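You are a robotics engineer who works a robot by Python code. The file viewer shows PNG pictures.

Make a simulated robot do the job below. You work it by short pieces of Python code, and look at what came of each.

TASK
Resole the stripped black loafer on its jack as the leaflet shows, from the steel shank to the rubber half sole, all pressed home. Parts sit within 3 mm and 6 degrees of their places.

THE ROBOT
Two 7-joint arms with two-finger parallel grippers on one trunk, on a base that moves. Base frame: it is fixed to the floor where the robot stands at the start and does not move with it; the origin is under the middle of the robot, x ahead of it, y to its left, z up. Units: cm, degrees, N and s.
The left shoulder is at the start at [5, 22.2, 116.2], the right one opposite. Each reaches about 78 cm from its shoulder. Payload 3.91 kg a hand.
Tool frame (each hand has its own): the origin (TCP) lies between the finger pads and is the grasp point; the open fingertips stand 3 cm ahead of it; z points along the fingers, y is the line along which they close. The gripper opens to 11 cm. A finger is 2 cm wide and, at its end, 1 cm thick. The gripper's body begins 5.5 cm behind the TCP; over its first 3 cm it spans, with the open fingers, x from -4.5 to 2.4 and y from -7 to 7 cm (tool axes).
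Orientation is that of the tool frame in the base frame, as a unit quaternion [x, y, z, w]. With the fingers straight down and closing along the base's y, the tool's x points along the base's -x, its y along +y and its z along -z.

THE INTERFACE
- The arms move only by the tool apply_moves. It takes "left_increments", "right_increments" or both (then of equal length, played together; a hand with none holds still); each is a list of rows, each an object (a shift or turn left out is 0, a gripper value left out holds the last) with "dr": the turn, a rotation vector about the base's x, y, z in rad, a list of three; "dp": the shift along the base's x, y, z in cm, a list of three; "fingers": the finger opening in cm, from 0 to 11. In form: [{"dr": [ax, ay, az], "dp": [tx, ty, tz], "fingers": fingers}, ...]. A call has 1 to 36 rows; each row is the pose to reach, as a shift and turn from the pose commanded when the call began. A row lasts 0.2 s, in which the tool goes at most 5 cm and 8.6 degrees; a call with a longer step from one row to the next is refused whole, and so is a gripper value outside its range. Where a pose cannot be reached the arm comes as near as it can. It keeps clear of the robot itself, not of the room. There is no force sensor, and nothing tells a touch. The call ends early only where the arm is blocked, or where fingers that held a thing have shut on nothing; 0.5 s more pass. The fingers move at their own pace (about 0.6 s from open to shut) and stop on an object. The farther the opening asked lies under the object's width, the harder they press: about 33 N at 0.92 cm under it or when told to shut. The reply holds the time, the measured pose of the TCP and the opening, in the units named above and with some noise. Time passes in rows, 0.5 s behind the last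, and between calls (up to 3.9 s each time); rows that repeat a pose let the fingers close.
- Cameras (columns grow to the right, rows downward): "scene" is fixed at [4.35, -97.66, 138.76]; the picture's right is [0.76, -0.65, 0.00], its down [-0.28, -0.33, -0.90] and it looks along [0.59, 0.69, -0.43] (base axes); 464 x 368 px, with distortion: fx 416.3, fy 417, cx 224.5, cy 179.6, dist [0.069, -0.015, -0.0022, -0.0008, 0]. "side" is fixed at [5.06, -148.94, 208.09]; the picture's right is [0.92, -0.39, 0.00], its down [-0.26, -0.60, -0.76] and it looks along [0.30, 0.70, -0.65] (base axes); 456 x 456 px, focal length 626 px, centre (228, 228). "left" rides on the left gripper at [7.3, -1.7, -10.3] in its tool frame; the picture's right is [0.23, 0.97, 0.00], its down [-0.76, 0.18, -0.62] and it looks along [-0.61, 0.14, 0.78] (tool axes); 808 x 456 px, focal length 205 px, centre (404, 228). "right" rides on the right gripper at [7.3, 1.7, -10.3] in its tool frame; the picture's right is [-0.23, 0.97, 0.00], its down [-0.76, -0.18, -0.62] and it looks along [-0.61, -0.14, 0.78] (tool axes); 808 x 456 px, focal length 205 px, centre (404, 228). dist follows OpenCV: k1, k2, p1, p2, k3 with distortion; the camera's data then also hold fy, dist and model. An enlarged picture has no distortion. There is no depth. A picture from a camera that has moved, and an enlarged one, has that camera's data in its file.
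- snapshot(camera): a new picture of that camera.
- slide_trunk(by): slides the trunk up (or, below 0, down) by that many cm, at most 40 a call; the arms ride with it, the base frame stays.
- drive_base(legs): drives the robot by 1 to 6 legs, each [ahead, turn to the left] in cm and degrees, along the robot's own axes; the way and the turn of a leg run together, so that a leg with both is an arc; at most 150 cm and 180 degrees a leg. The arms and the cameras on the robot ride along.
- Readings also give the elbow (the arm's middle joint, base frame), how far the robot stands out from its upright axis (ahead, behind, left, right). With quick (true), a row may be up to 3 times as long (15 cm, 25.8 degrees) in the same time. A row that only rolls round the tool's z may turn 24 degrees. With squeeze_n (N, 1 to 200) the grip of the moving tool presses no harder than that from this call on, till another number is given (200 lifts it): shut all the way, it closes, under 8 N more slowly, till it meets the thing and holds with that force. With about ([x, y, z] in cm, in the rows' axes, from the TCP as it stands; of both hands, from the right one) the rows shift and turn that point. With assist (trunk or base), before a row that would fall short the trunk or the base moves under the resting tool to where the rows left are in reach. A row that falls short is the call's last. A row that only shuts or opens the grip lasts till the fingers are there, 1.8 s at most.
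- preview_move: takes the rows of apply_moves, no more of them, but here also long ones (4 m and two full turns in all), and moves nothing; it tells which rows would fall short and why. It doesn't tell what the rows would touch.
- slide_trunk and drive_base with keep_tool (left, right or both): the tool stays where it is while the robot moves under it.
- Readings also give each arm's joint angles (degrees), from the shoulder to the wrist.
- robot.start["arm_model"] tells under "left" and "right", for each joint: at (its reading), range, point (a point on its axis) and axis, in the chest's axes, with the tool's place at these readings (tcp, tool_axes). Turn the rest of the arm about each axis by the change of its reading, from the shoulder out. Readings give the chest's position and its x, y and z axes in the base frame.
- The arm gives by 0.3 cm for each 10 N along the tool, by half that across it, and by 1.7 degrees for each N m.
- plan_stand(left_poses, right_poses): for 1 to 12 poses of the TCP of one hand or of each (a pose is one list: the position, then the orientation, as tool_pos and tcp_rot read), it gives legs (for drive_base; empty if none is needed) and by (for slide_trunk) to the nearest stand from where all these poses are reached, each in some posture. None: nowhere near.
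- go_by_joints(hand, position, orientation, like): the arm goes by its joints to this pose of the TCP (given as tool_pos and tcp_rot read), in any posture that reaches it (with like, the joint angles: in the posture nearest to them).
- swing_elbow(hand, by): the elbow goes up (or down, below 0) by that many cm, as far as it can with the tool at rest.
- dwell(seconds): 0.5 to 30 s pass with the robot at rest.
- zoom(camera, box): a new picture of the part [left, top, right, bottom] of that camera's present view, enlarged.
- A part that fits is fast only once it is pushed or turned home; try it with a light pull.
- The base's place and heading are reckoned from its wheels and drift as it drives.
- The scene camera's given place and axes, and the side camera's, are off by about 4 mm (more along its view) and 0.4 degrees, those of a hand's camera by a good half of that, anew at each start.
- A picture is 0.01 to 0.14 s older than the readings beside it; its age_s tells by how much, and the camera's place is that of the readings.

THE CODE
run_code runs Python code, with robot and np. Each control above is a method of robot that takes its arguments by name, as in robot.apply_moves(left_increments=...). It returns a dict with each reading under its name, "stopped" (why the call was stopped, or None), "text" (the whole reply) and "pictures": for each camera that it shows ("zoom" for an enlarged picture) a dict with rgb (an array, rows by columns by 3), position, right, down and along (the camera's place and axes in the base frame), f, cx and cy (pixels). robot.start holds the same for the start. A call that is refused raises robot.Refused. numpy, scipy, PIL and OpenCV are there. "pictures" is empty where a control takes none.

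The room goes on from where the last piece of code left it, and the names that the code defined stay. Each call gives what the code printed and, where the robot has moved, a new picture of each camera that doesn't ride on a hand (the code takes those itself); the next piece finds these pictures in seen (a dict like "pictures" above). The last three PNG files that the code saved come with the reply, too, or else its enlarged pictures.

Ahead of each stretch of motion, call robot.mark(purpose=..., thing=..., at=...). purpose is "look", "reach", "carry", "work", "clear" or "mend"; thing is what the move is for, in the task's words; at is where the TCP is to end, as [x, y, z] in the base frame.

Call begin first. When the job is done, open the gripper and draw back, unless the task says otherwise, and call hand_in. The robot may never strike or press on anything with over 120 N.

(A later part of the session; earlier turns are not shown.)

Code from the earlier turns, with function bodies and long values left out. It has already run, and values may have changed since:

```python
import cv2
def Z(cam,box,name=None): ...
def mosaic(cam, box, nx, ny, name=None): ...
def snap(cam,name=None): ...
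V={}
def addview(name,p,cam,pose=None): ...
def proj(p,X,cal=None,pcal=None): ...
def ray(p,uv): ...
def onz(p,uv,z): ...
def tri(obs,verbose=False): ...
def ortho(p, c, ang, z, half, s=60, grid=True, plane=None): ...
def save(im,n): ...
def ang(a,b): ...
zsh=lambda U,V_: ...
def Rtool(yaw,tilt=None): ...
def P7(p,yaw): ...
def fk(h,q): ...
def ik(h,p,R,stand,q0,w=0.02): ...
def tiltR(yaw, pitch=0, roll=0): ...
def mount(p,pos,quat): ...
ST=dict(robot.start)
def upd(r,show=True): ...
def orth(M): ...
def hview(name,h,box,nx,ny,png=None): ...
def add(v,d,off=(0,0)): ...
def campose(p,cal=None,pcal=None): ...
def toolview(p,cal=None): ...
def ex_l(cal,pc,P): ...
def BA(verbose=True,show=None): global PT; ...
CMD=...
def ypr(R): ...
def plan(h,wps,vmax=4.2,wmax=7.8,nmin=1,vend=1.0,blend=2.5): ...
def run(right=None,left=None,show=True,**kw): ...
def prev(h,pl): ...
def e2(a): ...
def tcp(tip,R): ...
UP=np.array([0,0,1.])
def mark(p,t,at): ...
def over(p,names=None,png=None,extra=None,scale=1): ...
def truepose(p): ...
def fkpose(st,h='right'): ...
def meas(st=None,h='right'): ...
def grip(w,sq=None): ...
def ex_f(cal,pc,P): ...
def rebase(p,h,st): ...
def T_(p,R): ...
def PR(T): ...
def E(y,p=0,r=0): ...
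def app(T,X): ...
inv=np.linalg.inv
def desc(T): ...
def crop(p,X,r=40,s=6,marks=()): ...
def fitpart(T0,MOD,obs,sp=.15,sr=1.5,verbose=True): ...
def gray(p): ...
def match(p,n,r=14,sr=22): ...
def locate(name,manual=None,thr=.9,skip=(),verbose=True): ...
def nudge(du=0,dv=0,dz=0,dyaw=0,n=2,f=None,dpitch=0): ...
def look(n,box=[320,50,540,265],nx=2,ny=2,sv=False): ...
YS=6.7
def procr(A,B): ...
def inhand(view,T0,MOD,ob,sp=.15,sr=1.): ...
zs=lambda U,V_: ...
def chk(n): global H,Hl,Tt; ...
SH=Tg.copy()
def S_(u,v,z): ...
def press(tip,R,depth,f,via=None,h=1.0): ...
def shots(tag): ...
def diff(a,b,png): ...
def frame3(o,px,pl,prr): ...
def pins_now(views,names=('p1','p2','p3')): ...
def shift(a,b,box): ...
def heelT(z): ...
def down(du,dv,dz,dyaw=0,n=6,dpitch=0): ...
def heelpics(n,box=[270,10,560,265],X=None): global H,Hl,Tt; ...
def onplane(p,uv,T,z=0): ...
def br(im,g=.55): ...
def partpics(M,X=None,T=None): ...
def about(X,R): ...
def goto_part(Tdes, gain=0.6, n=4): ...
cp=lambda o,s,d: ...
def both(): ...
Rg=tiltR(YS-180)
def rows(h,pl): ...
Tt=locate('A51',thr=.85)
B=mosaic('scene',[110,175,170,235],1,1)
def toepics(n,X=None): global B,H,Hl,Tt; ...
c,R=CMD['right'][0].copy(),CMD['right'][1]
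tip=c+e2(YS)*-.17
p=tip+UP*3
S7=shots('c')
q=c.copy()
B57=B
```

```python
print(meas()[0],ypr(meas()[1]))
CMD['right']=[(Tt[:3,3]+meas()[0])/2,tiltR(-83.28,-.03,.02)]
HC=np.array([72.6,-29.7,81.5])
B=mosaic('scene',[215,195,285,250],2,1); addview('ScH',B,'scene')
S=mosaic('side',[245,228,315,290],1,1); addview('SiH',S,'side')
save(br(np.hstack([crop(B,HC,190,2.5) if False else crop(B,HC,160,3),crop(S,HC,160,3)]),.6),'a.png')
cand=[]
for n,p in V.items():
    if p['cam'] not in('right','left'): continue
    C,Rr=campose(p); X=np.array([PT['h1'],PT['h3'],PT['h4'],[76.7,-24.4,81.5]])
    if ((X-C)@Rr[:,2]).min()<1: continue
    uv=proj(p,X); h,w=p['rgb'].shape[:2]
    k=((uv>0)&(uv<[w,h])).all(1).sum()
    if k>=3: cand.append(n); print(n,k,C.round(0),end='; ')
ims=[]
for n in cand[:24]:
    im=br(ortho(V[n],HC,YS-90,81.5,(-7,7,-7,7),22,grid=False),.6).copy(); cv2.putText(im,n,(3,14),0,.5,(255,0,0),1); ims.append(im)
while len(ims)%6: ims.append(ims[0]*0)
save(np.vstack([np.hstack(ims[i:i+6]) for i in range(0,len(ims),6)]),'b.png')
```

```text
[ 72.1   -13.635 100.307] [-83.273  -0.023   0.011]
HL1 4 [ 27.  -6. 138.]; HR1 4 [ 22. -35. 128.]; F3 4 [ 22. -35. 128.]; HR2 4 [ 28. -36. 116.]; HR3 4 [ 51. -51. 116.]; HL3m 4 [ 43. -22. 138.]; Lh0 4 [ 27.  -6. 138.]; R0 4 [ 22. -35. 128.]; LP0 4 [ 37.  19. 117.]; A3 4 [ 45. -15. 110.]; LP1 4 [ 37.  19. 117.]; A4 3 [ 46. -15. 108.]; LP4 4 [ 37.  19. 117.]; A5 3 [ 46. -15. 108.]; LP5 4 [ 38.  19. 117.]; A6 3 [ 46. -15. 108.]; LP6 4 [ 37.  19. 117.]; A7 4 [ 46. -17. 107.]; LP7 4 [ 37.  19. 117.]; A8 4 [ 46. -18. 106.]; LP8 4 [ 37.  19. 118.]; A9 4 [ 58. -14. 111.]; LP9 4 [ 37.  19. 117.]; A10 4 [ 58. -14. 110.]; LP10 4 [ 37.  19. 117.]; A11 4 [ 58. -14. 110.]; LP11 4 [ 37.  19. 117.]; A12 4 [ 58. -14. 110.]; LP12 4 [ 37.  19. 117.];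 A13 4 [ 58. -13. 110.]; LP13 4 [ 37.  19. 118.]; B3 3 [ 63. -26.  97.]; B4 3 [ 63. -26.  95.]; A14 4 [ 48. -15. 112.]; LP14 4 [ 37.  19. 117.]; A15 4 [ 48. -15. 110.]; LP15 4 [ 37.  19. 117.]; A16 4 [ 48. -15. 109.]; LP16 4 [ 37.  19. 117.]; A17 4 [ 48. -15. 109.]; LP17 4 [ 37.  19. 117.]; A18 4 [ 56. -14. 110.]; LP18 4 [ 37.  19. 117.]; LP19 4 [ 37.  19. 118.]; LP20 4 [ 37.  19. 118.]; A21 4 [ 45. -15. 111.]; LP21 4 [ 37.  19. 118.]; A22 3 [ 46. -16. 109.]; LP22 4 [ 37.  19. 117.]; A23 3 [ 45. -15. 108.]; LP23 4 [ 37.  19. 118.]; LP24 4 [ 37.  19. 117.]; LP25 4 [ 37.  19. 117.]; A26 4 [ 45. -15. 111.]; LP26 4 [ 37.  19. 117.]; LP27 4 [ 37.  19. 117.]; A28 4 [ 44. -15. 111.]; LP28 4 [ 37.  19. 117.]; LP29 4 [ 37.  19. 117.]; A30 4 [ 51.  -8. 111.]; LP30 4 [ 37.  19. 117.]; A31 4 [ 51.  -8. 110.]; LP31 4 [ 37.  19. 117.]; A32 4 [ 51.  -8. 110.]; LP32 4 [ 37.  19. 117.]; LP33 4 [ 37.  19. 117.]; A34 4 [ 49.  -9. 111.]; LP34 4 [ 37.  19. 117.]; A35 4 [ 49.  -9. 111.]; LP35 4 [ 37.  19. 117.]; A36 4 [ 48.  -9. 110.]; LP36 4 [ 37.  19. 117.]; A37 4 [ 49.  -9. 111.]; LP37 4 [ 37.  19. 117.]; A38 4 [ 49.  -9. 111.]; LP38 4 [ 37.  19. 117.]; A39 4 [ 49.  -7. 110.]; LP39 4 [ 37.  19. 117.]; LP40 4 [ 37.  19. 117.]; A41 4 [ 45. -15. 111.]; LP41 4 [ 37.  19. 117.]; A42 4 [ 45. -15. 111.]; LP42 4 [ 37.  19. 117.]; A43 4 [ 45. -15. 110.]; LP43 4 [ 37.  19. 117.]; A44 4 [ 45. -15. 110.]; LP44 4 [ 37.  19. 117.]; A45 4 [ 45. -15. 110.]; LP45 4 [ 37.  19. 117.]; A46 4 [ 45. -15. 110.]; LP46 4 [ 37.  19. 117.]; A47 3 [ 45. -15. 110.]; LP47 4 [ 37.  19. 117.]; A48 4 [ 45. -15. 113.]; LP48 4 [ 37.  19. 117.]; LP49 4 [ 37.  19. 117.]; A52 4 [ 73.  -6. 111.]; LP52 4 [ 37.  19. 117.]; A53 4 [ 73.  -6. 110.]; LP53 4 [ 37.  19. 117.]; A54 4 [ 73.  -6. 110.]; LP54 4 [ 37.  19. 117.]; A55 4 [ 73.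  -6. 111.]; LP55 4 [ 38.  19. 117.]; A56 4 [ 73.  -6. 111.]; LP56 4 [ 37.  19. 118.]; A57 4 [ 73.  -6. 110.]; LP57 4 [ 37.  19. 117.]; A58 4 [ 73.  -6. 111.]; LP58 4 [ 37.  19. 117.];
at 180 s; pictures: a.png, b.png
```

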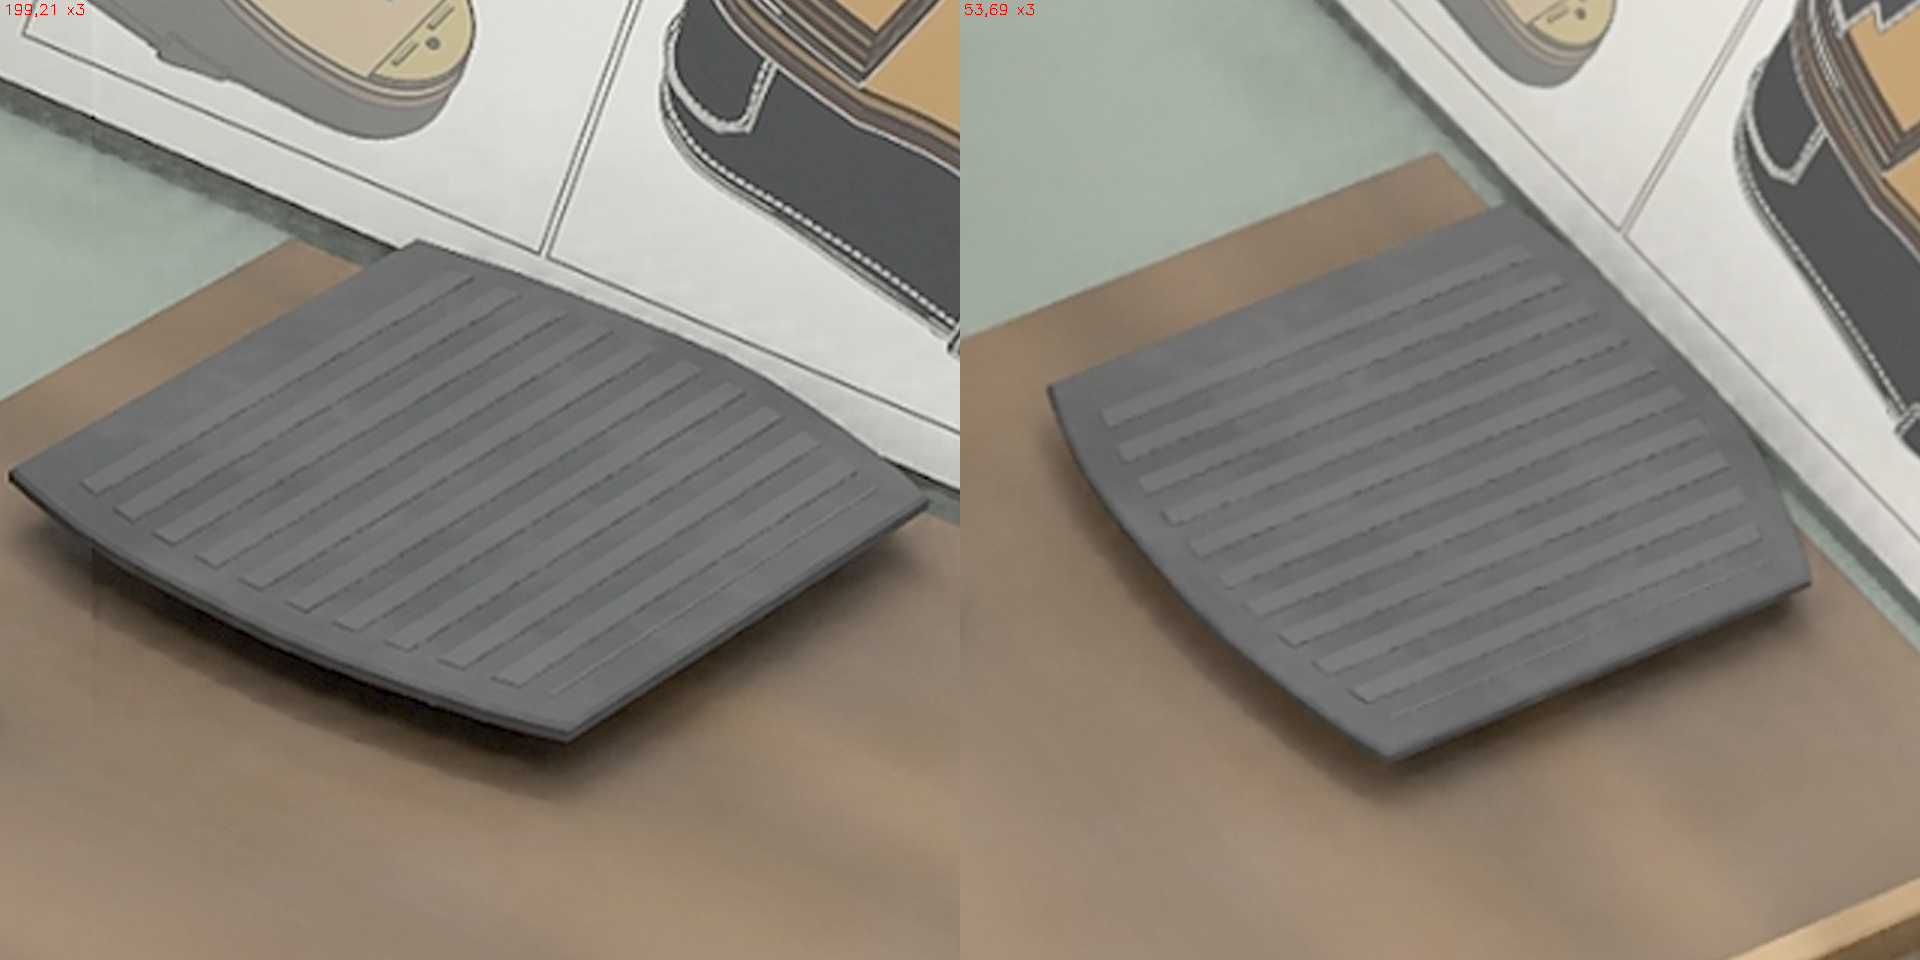

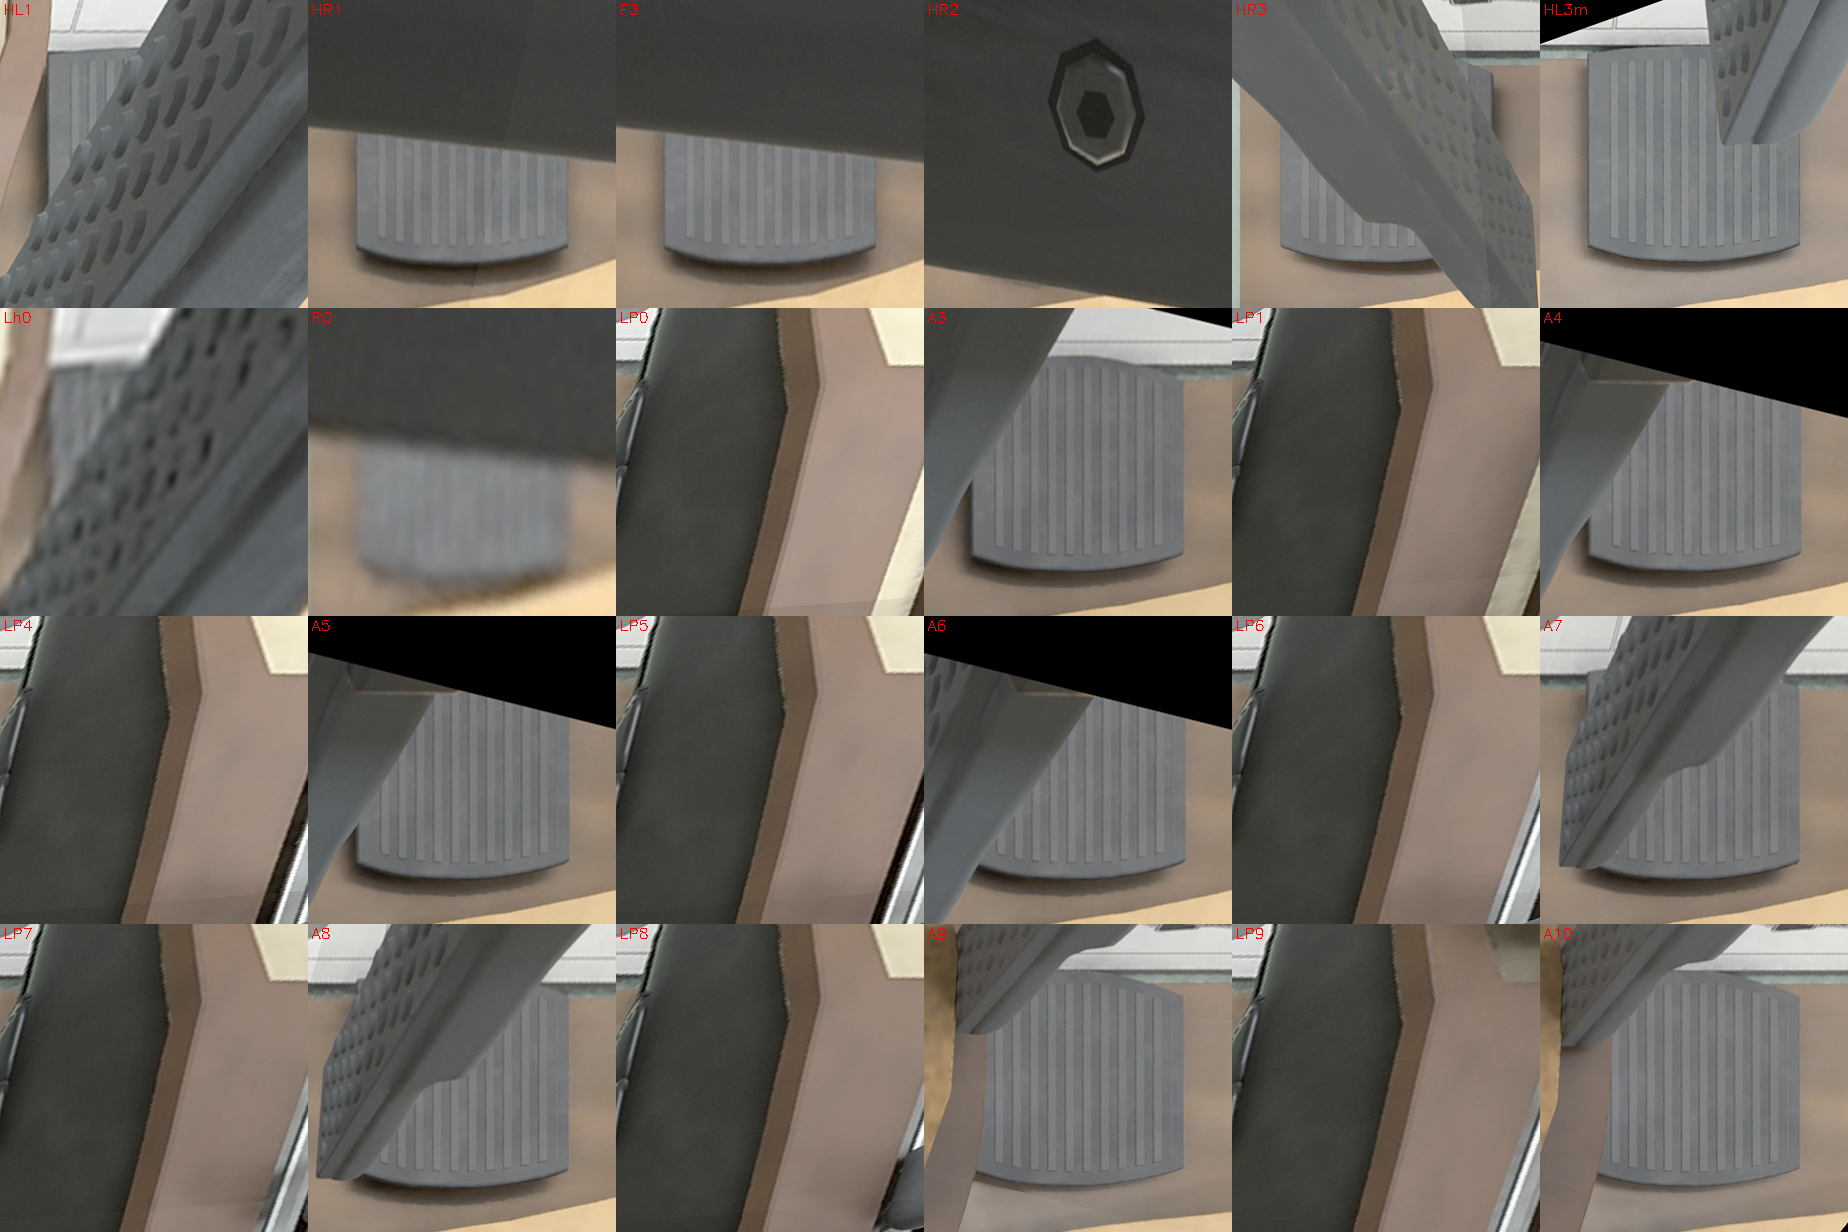

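```python
def lab(im,t): im=im.copy(); cv2.putText(im,t,(30,34),0,.7,(255,0,0),2); return im
ims=[lab(br(ortho(V[n],HC,YS-90,81.5,(-5.5,5.5,-5.5,7.5),58),.6),n) for n in ('A3','A9','HL3m','B3','ScH','A56')]
save(np.vstack([np.hstack(ims[:3]),np.hstack(ims[3:])]),'a.png')
for k in ('f1','f2','f3','f4','h1','h3','h4','matBL'): print(k,app(inv(SH),PT[k]))
print(app(inv(SH),HC))
save(br(np.hstack([crop(V['B4'],PT['h1']+[.3,-1.5,0],120,4),crop(V['B4'],PT['h4']+[-.3,1.5,0],120,4)]),.55),'b.png')
```

```text
f1 [29.123  9.148 82.036]
f2 [29.218 13.62  81.9  ]
f3 [31.964  9.145 86.893]
f4 [32.24  13.715 86.513]
h1 [ 18.133 -11.237  81.449]
h3 [ 26.018 -20.774  81.554]
h4 [ 18.306 -20.835  81.49 ]
matBL [27.282 -8.553 80.27 ]
[ 22.294 -16.054  81.5  ]
at 180 s; pictures: a.png, b.png
```

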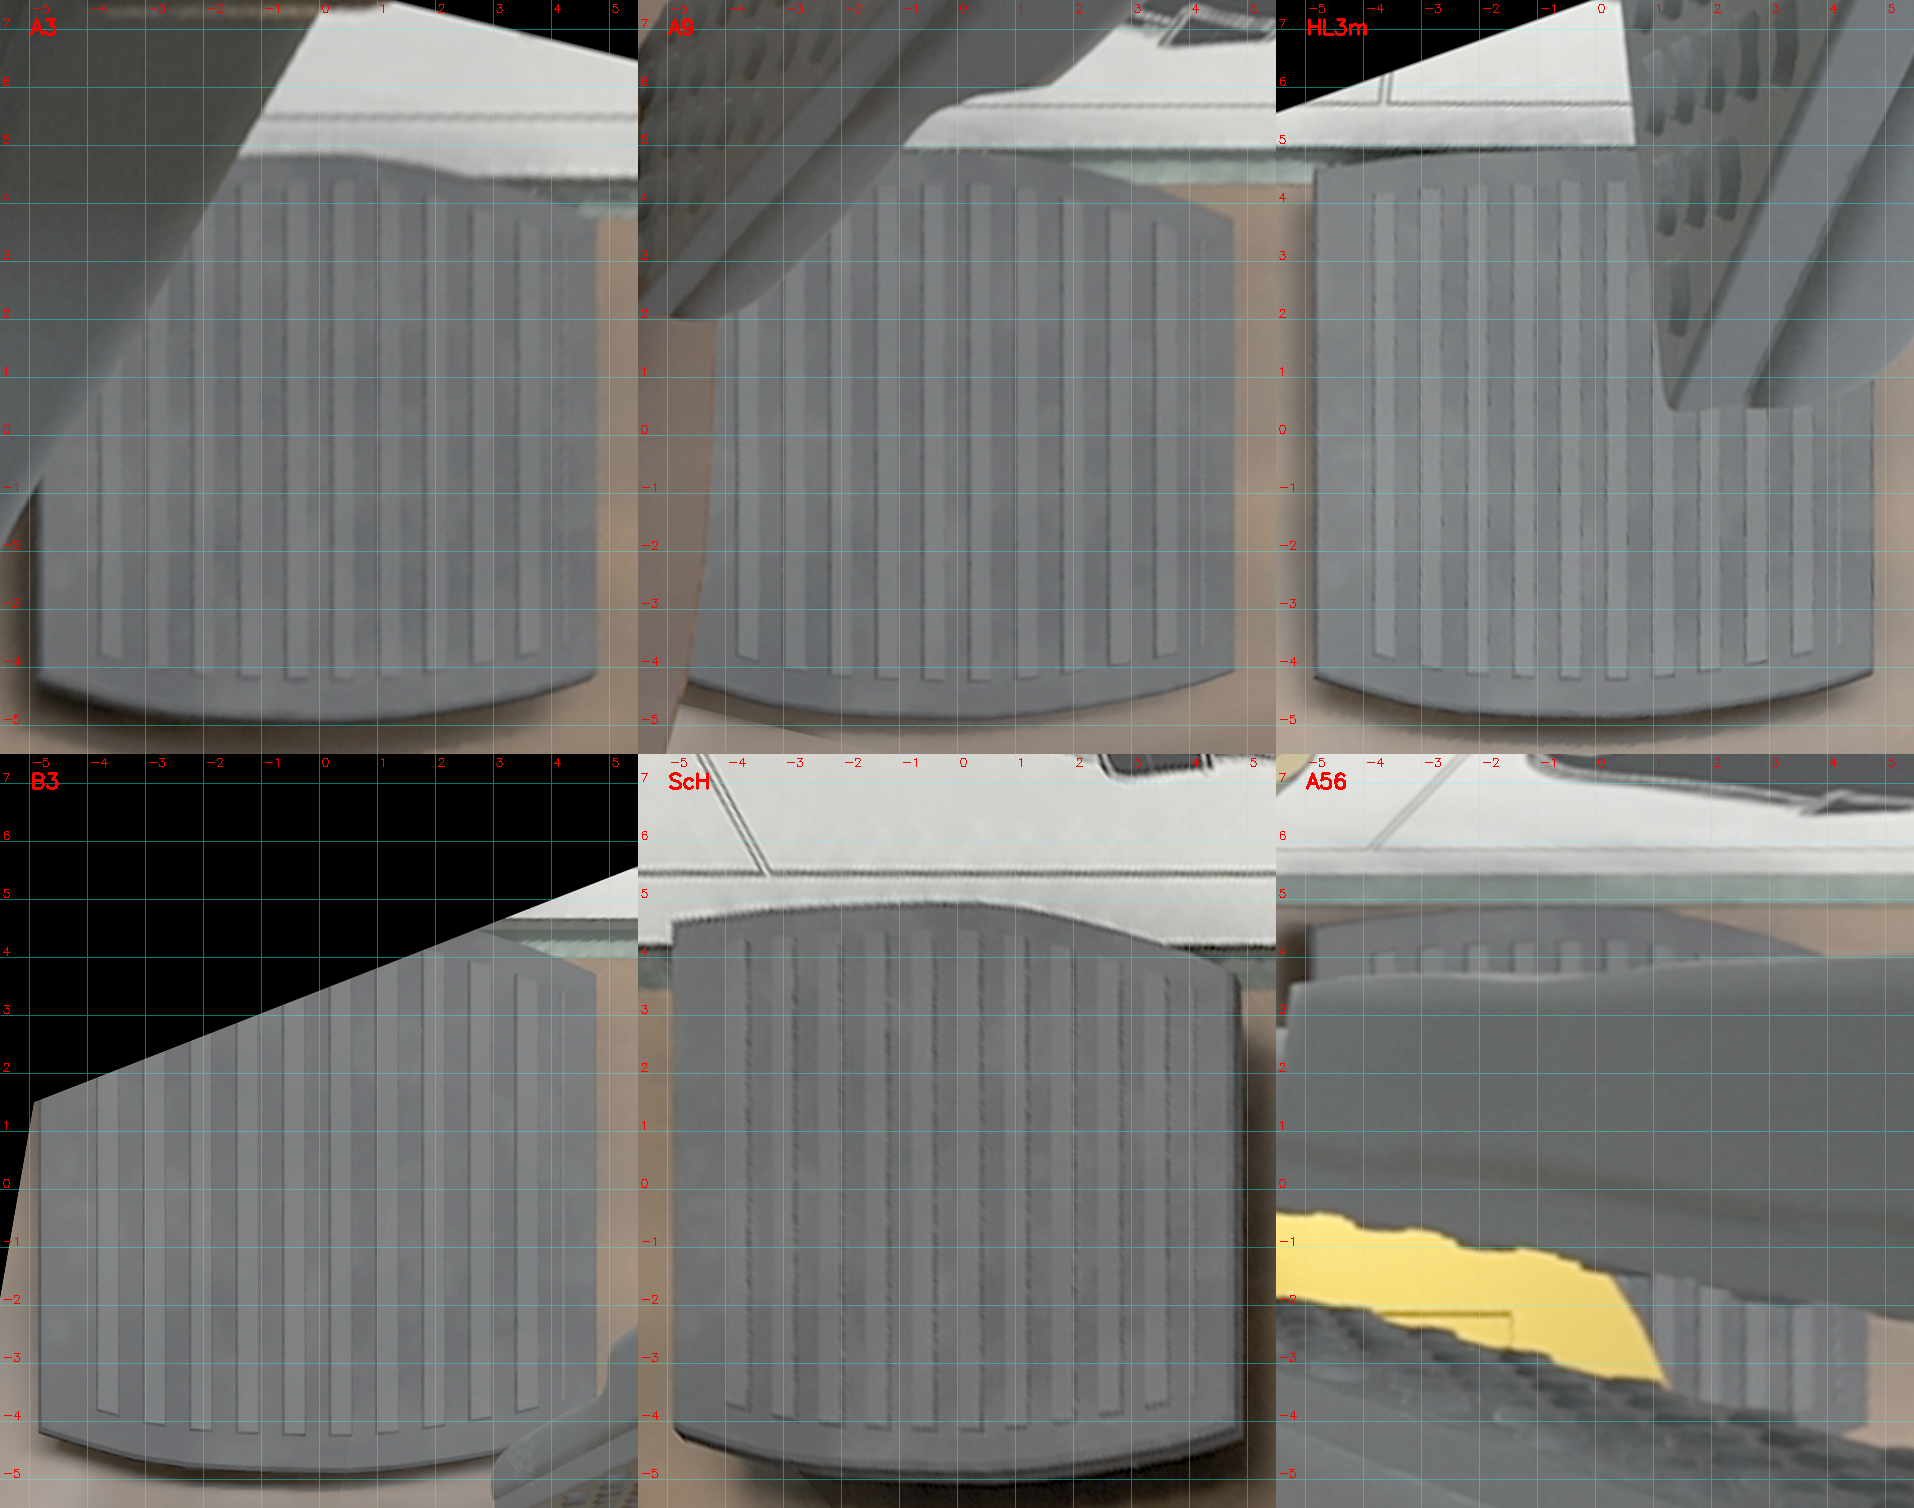

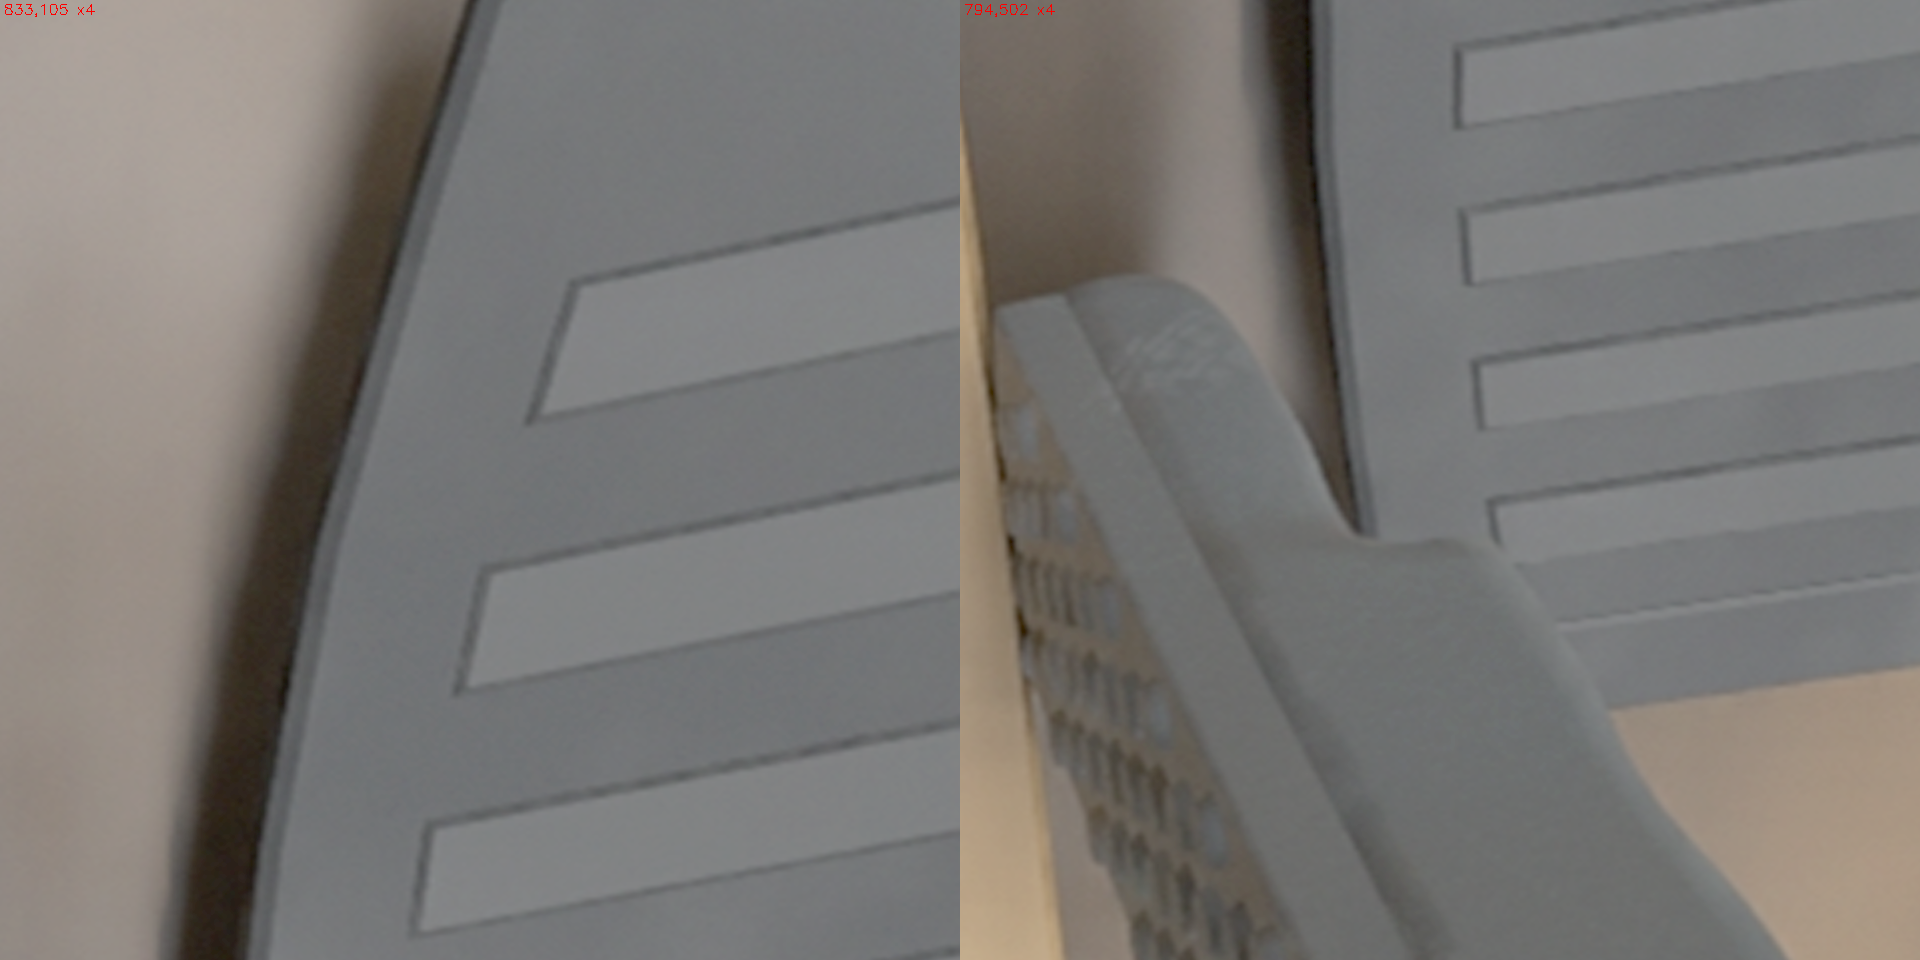

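```python
TH0=T_(HC,E(YS-90))
HM={'RR':[-4.82,-4.14,0],'RL':[-4.82,4.58,0],'FR':[4.78,-4.0,0],'FL':[4.78,3.72,0]}
g=app(TH0,[-.02,-.1,0]); g[2]=84.22
c,R=CMD['right'][0].copy(),CMD['right'][1]
wps=[(c+UP*1.8,R,2.3),(c+[.2,-8,3.5],tiltR(-125),7.),(g+[0,0,16],tiltR(-165),10.7),(g+UP*11,Rg,10.7),(g+UP*1.6,Rg,10.7)]
pl=plan('right',wps); prev('right',pl)
mark('reach','rubber half sole',g); run(right=pl,squeeze_n=20)
H=hview('B15','right',[200,10,620,290],3,2); Tt=locate('B15',thr=.85)
over(H,None,'a.png',{k:app(TH0,v) for k,v in HM.items()}); print(desc(inv(TH0)@Tt))
B=mosaic('scene',[190,140,320,250],2,2); addview('ScH2',B,'scene'); save(br(B['rgb'],.7),'b.png')
```

```text
18 every row is in reach
right t 184.1 n 18 cmd [ 72.498 -29.692  85.82 ] [-173.3    0.     0. ] err [-0.028  0.062  0.06 ] ypr [-173.     -0.35    0.09] w 10.68 q [83.2, 32.9, -101.1, 73.0, -91.1, 74.3, 46.9] elb [54.26, -50.55, 112.71] chest [16.28, -21.85, 116.27]
B15 [ 0.014  0.047 -0.002] [-0.014  0.005  0.005] {'h4': 0.2}
  true [ 72.439 -29.583  85.935] [-173.05   -0.24    0.  ] -cmd [-0.059  0.108  0.115] [ 0.25 -0.24  0.  ]
(array([-0.135, -0.146,  4.435]), array([ 90.25,   0.24, 180.  ]))
at 184 s; pictures: scene, side, a.png, b.png
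```

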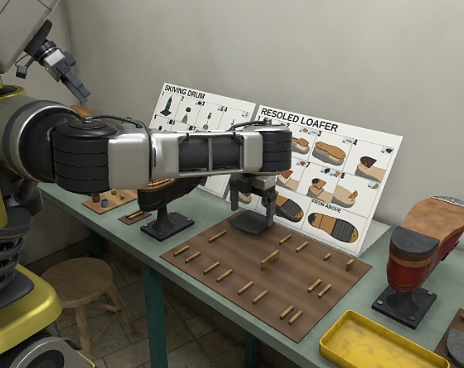

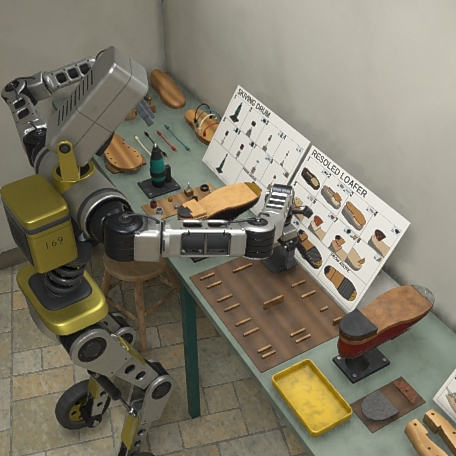

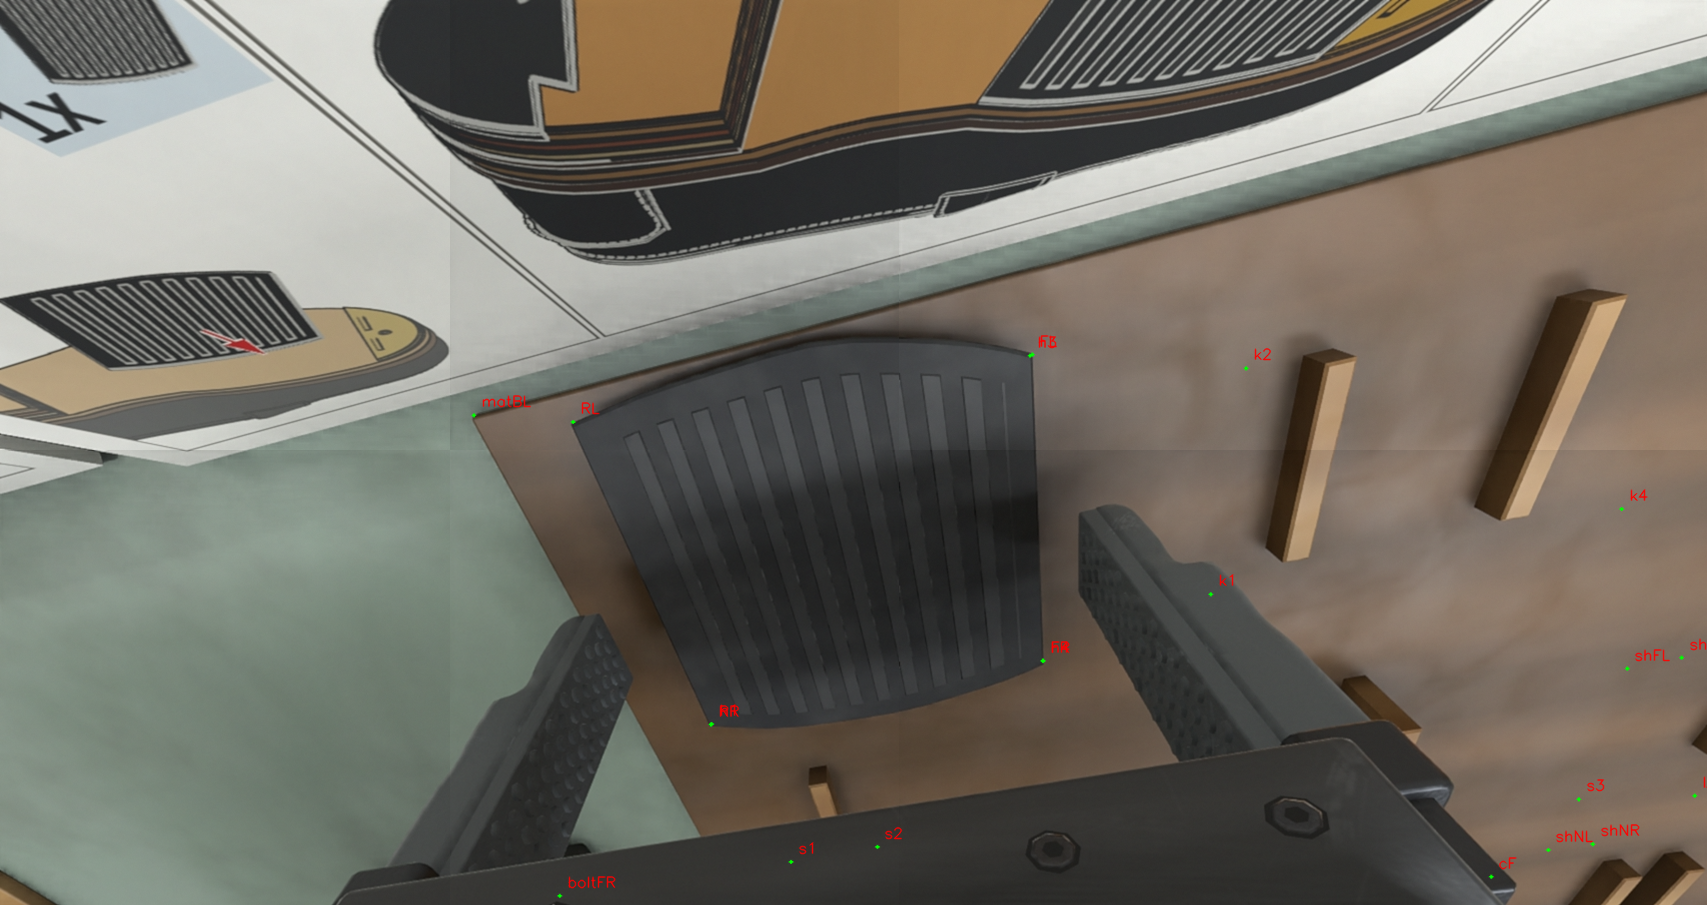

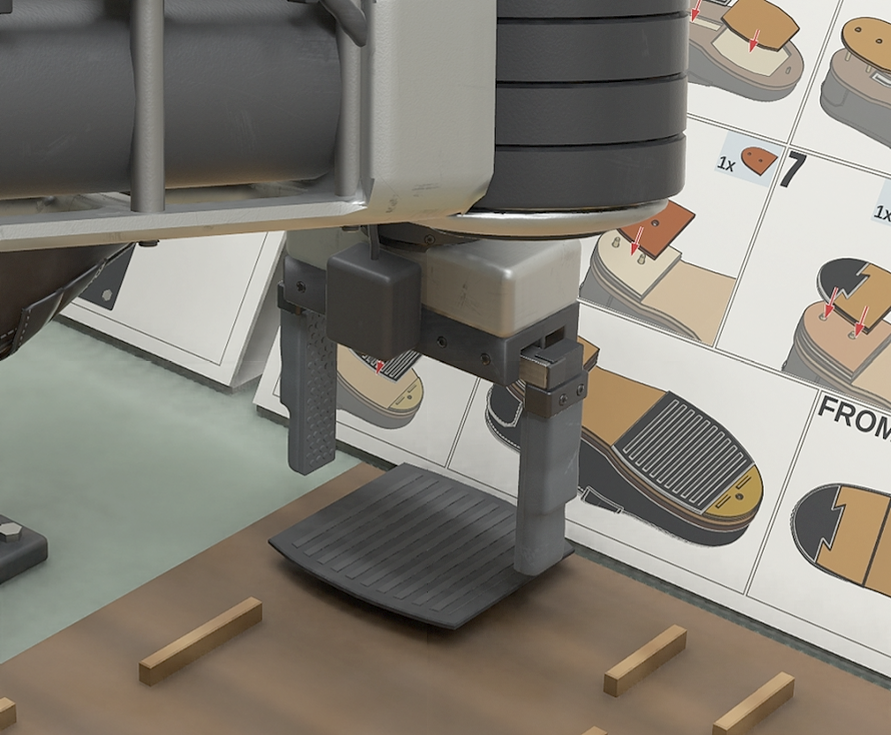

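```python
ims=[Z('scene',[225,210,280,240])['rgb'].astype(float) for _ in range(6)]
im=np.mean(ims,0); im=cv2.resize(im,None,fx=4,fy=4,interpolation=cv2.INTER_CUBIC); im=(np.clip(im/110,0,1)**.55*255).astype(np.uint8)
save(im,'a.png')
ims=[Z('right',[330,80,490,130])['rgb'].astype(float) for _ in range(3)]
im=np.mean(ims,0); im=cv2.resize(im,None,fx=2,fy=2,interpolation=cv2.INTER_CUBIC); im=(np.clip(im/140,0,1)**.55*255).astype(np.uint8)
save(im,'b.png')
```

```text
at 184 s; pictures: a.png, b.png
```

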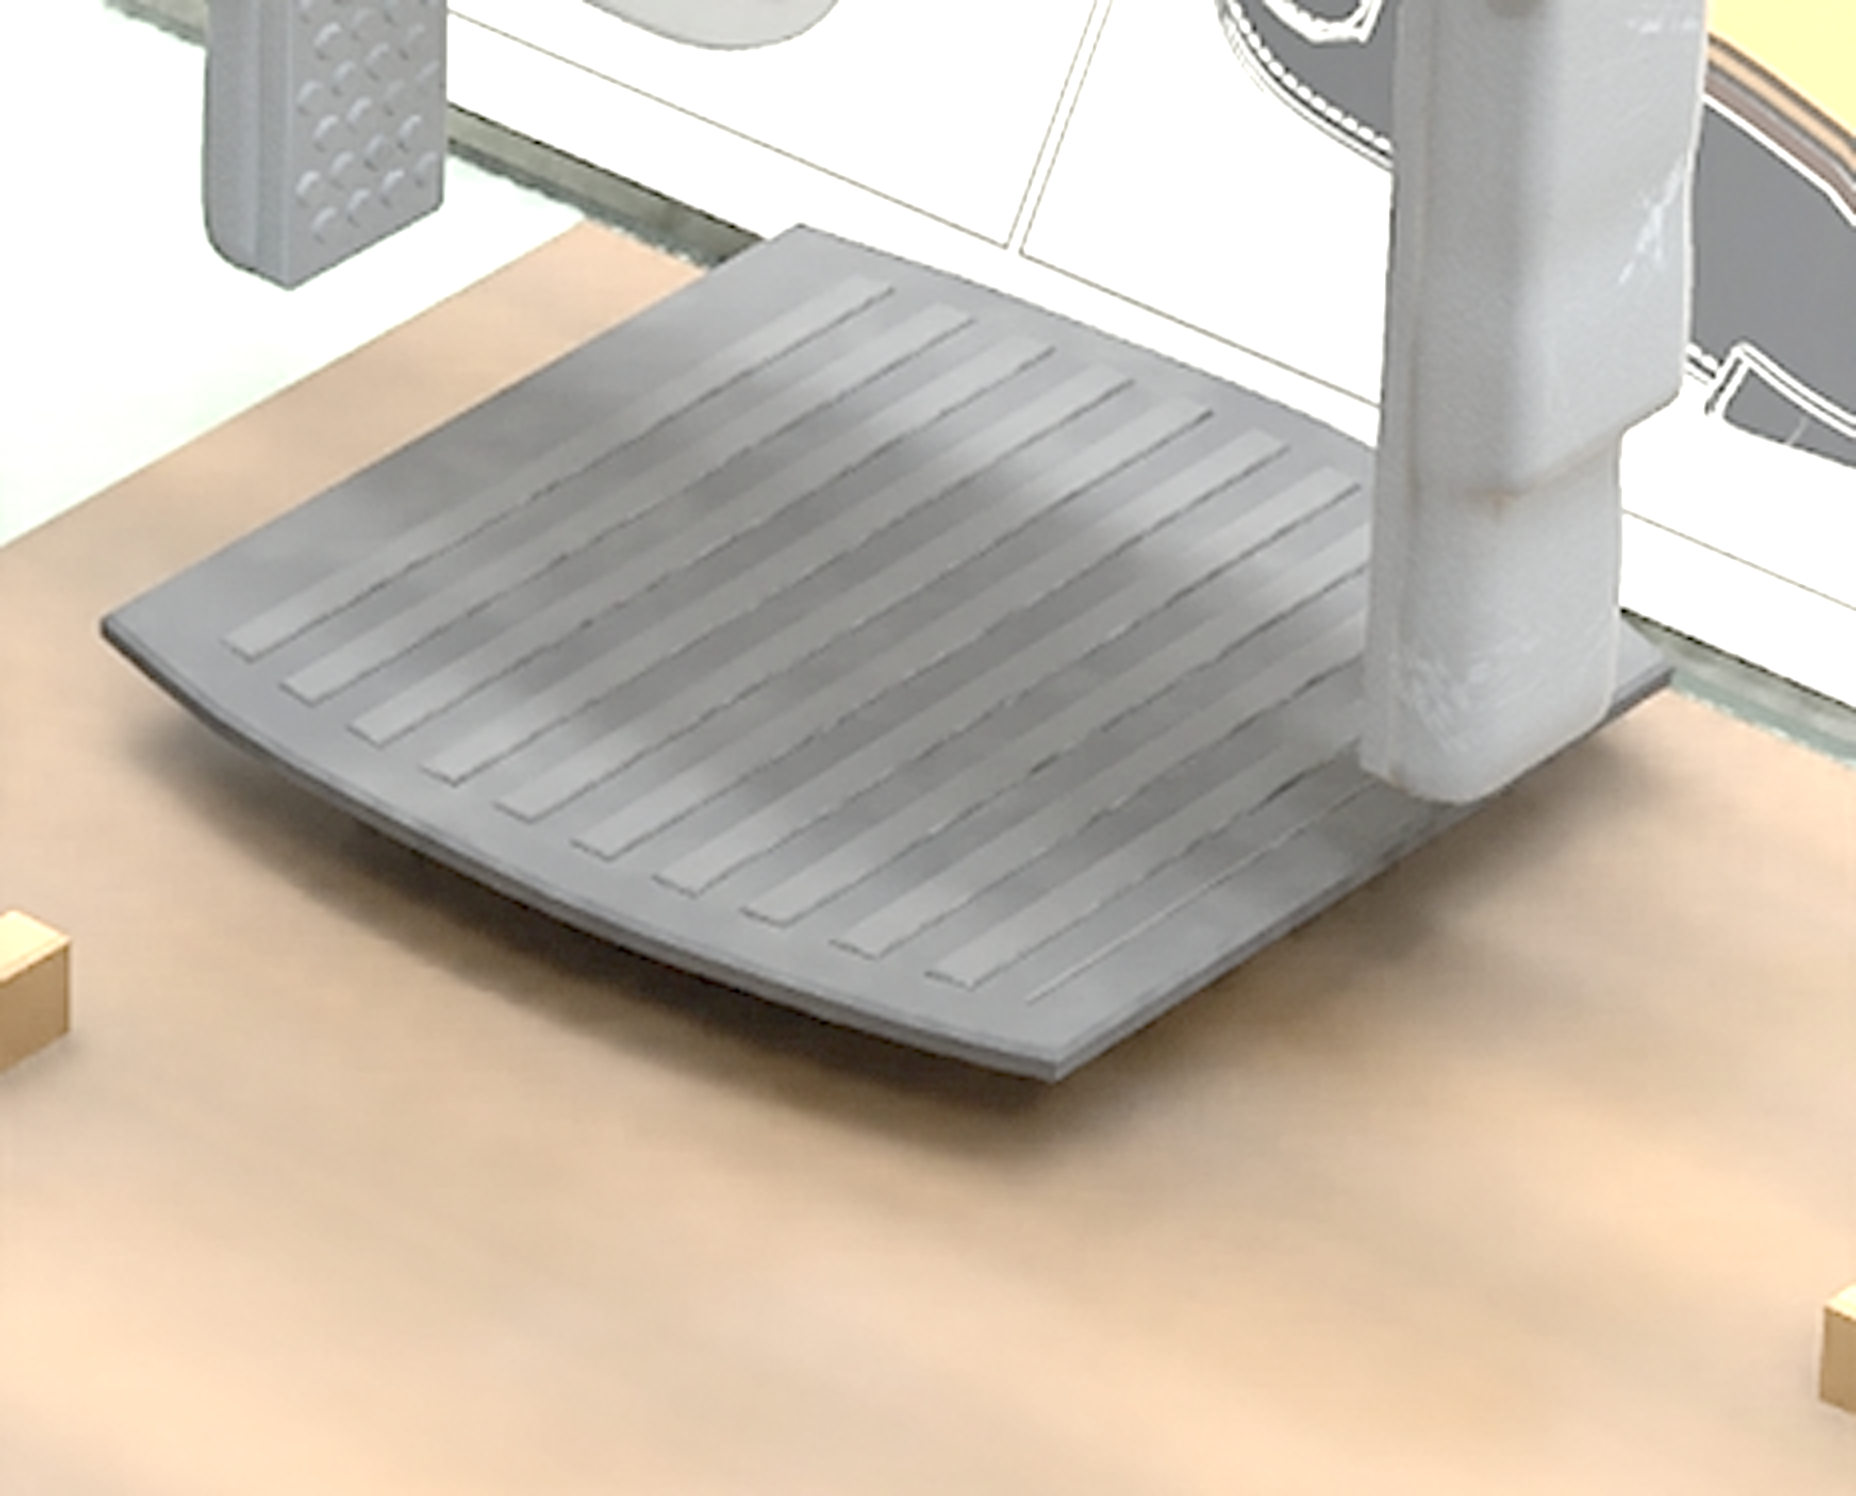

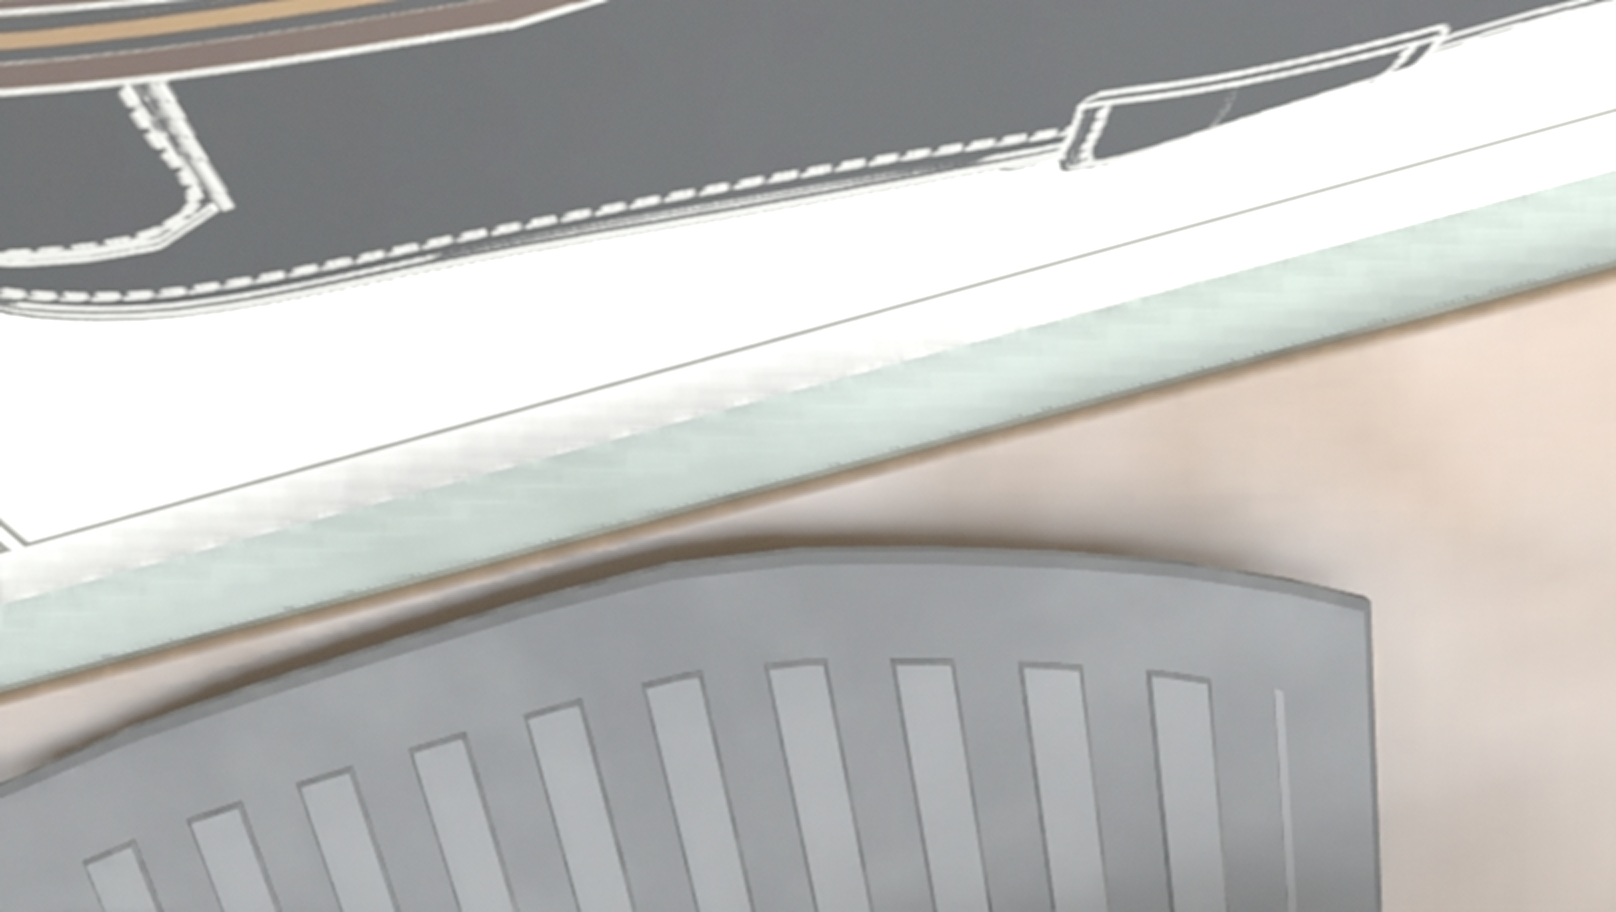

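```python
e=Tt[:3,3]-CMD['right'][0]
run(right=plan('right',[(g-.4*e,Rg,10.7)],nmin=4,vend=.5))
H=hview('B16','right',[200,10,620,290],3,2); Tt=locate('B16',thr=.85); print(desc(inv(TH0)@Tt))
B=mosaic('scene',[222,200,282,245],1,1); addview('ScH2',B,'scene')
W_=list(app(TH0,list(HM.values())))+list(app(Tt,[[x,y*ST['right_width']/2,3] for x in(-1,1) for y in(-1,1)]))
save(br(np.hstack([crop(H,HC,480,1,W_),crop(B,HC,240,2,W_)]),.6),'a.png')
```

```text
right t 185.2 n 4 cmd [ 72.522 -29.735  84.174] [-173.3    0.     0. ] err [ 0.158  0.075 -0.024] ypr [-173.     -0.35    0.09] w 10.68 q [81.4, 32.2, -101.5, 71.2, -91.8, 72.6, 46.2] elb [54.46, -50.38, 111.98] chest [16.28, -21.85, 116.27]
B16 [ 0.022  0.099 -0.007] [-0.021  0.007  0.007] {'h4': 0.3}
  true [ 72.567 -29.684  84.255] [-173.07   -0.29    0.02] -cmd [0.045 0.051 0.081] [ 0.23 -0.29  0.02]
(array([-0.02 , -0.031,  2.755]), array([ 90.23,   0.29, 179.98]))
at 185 s; pictures: scene, side, a.png
```

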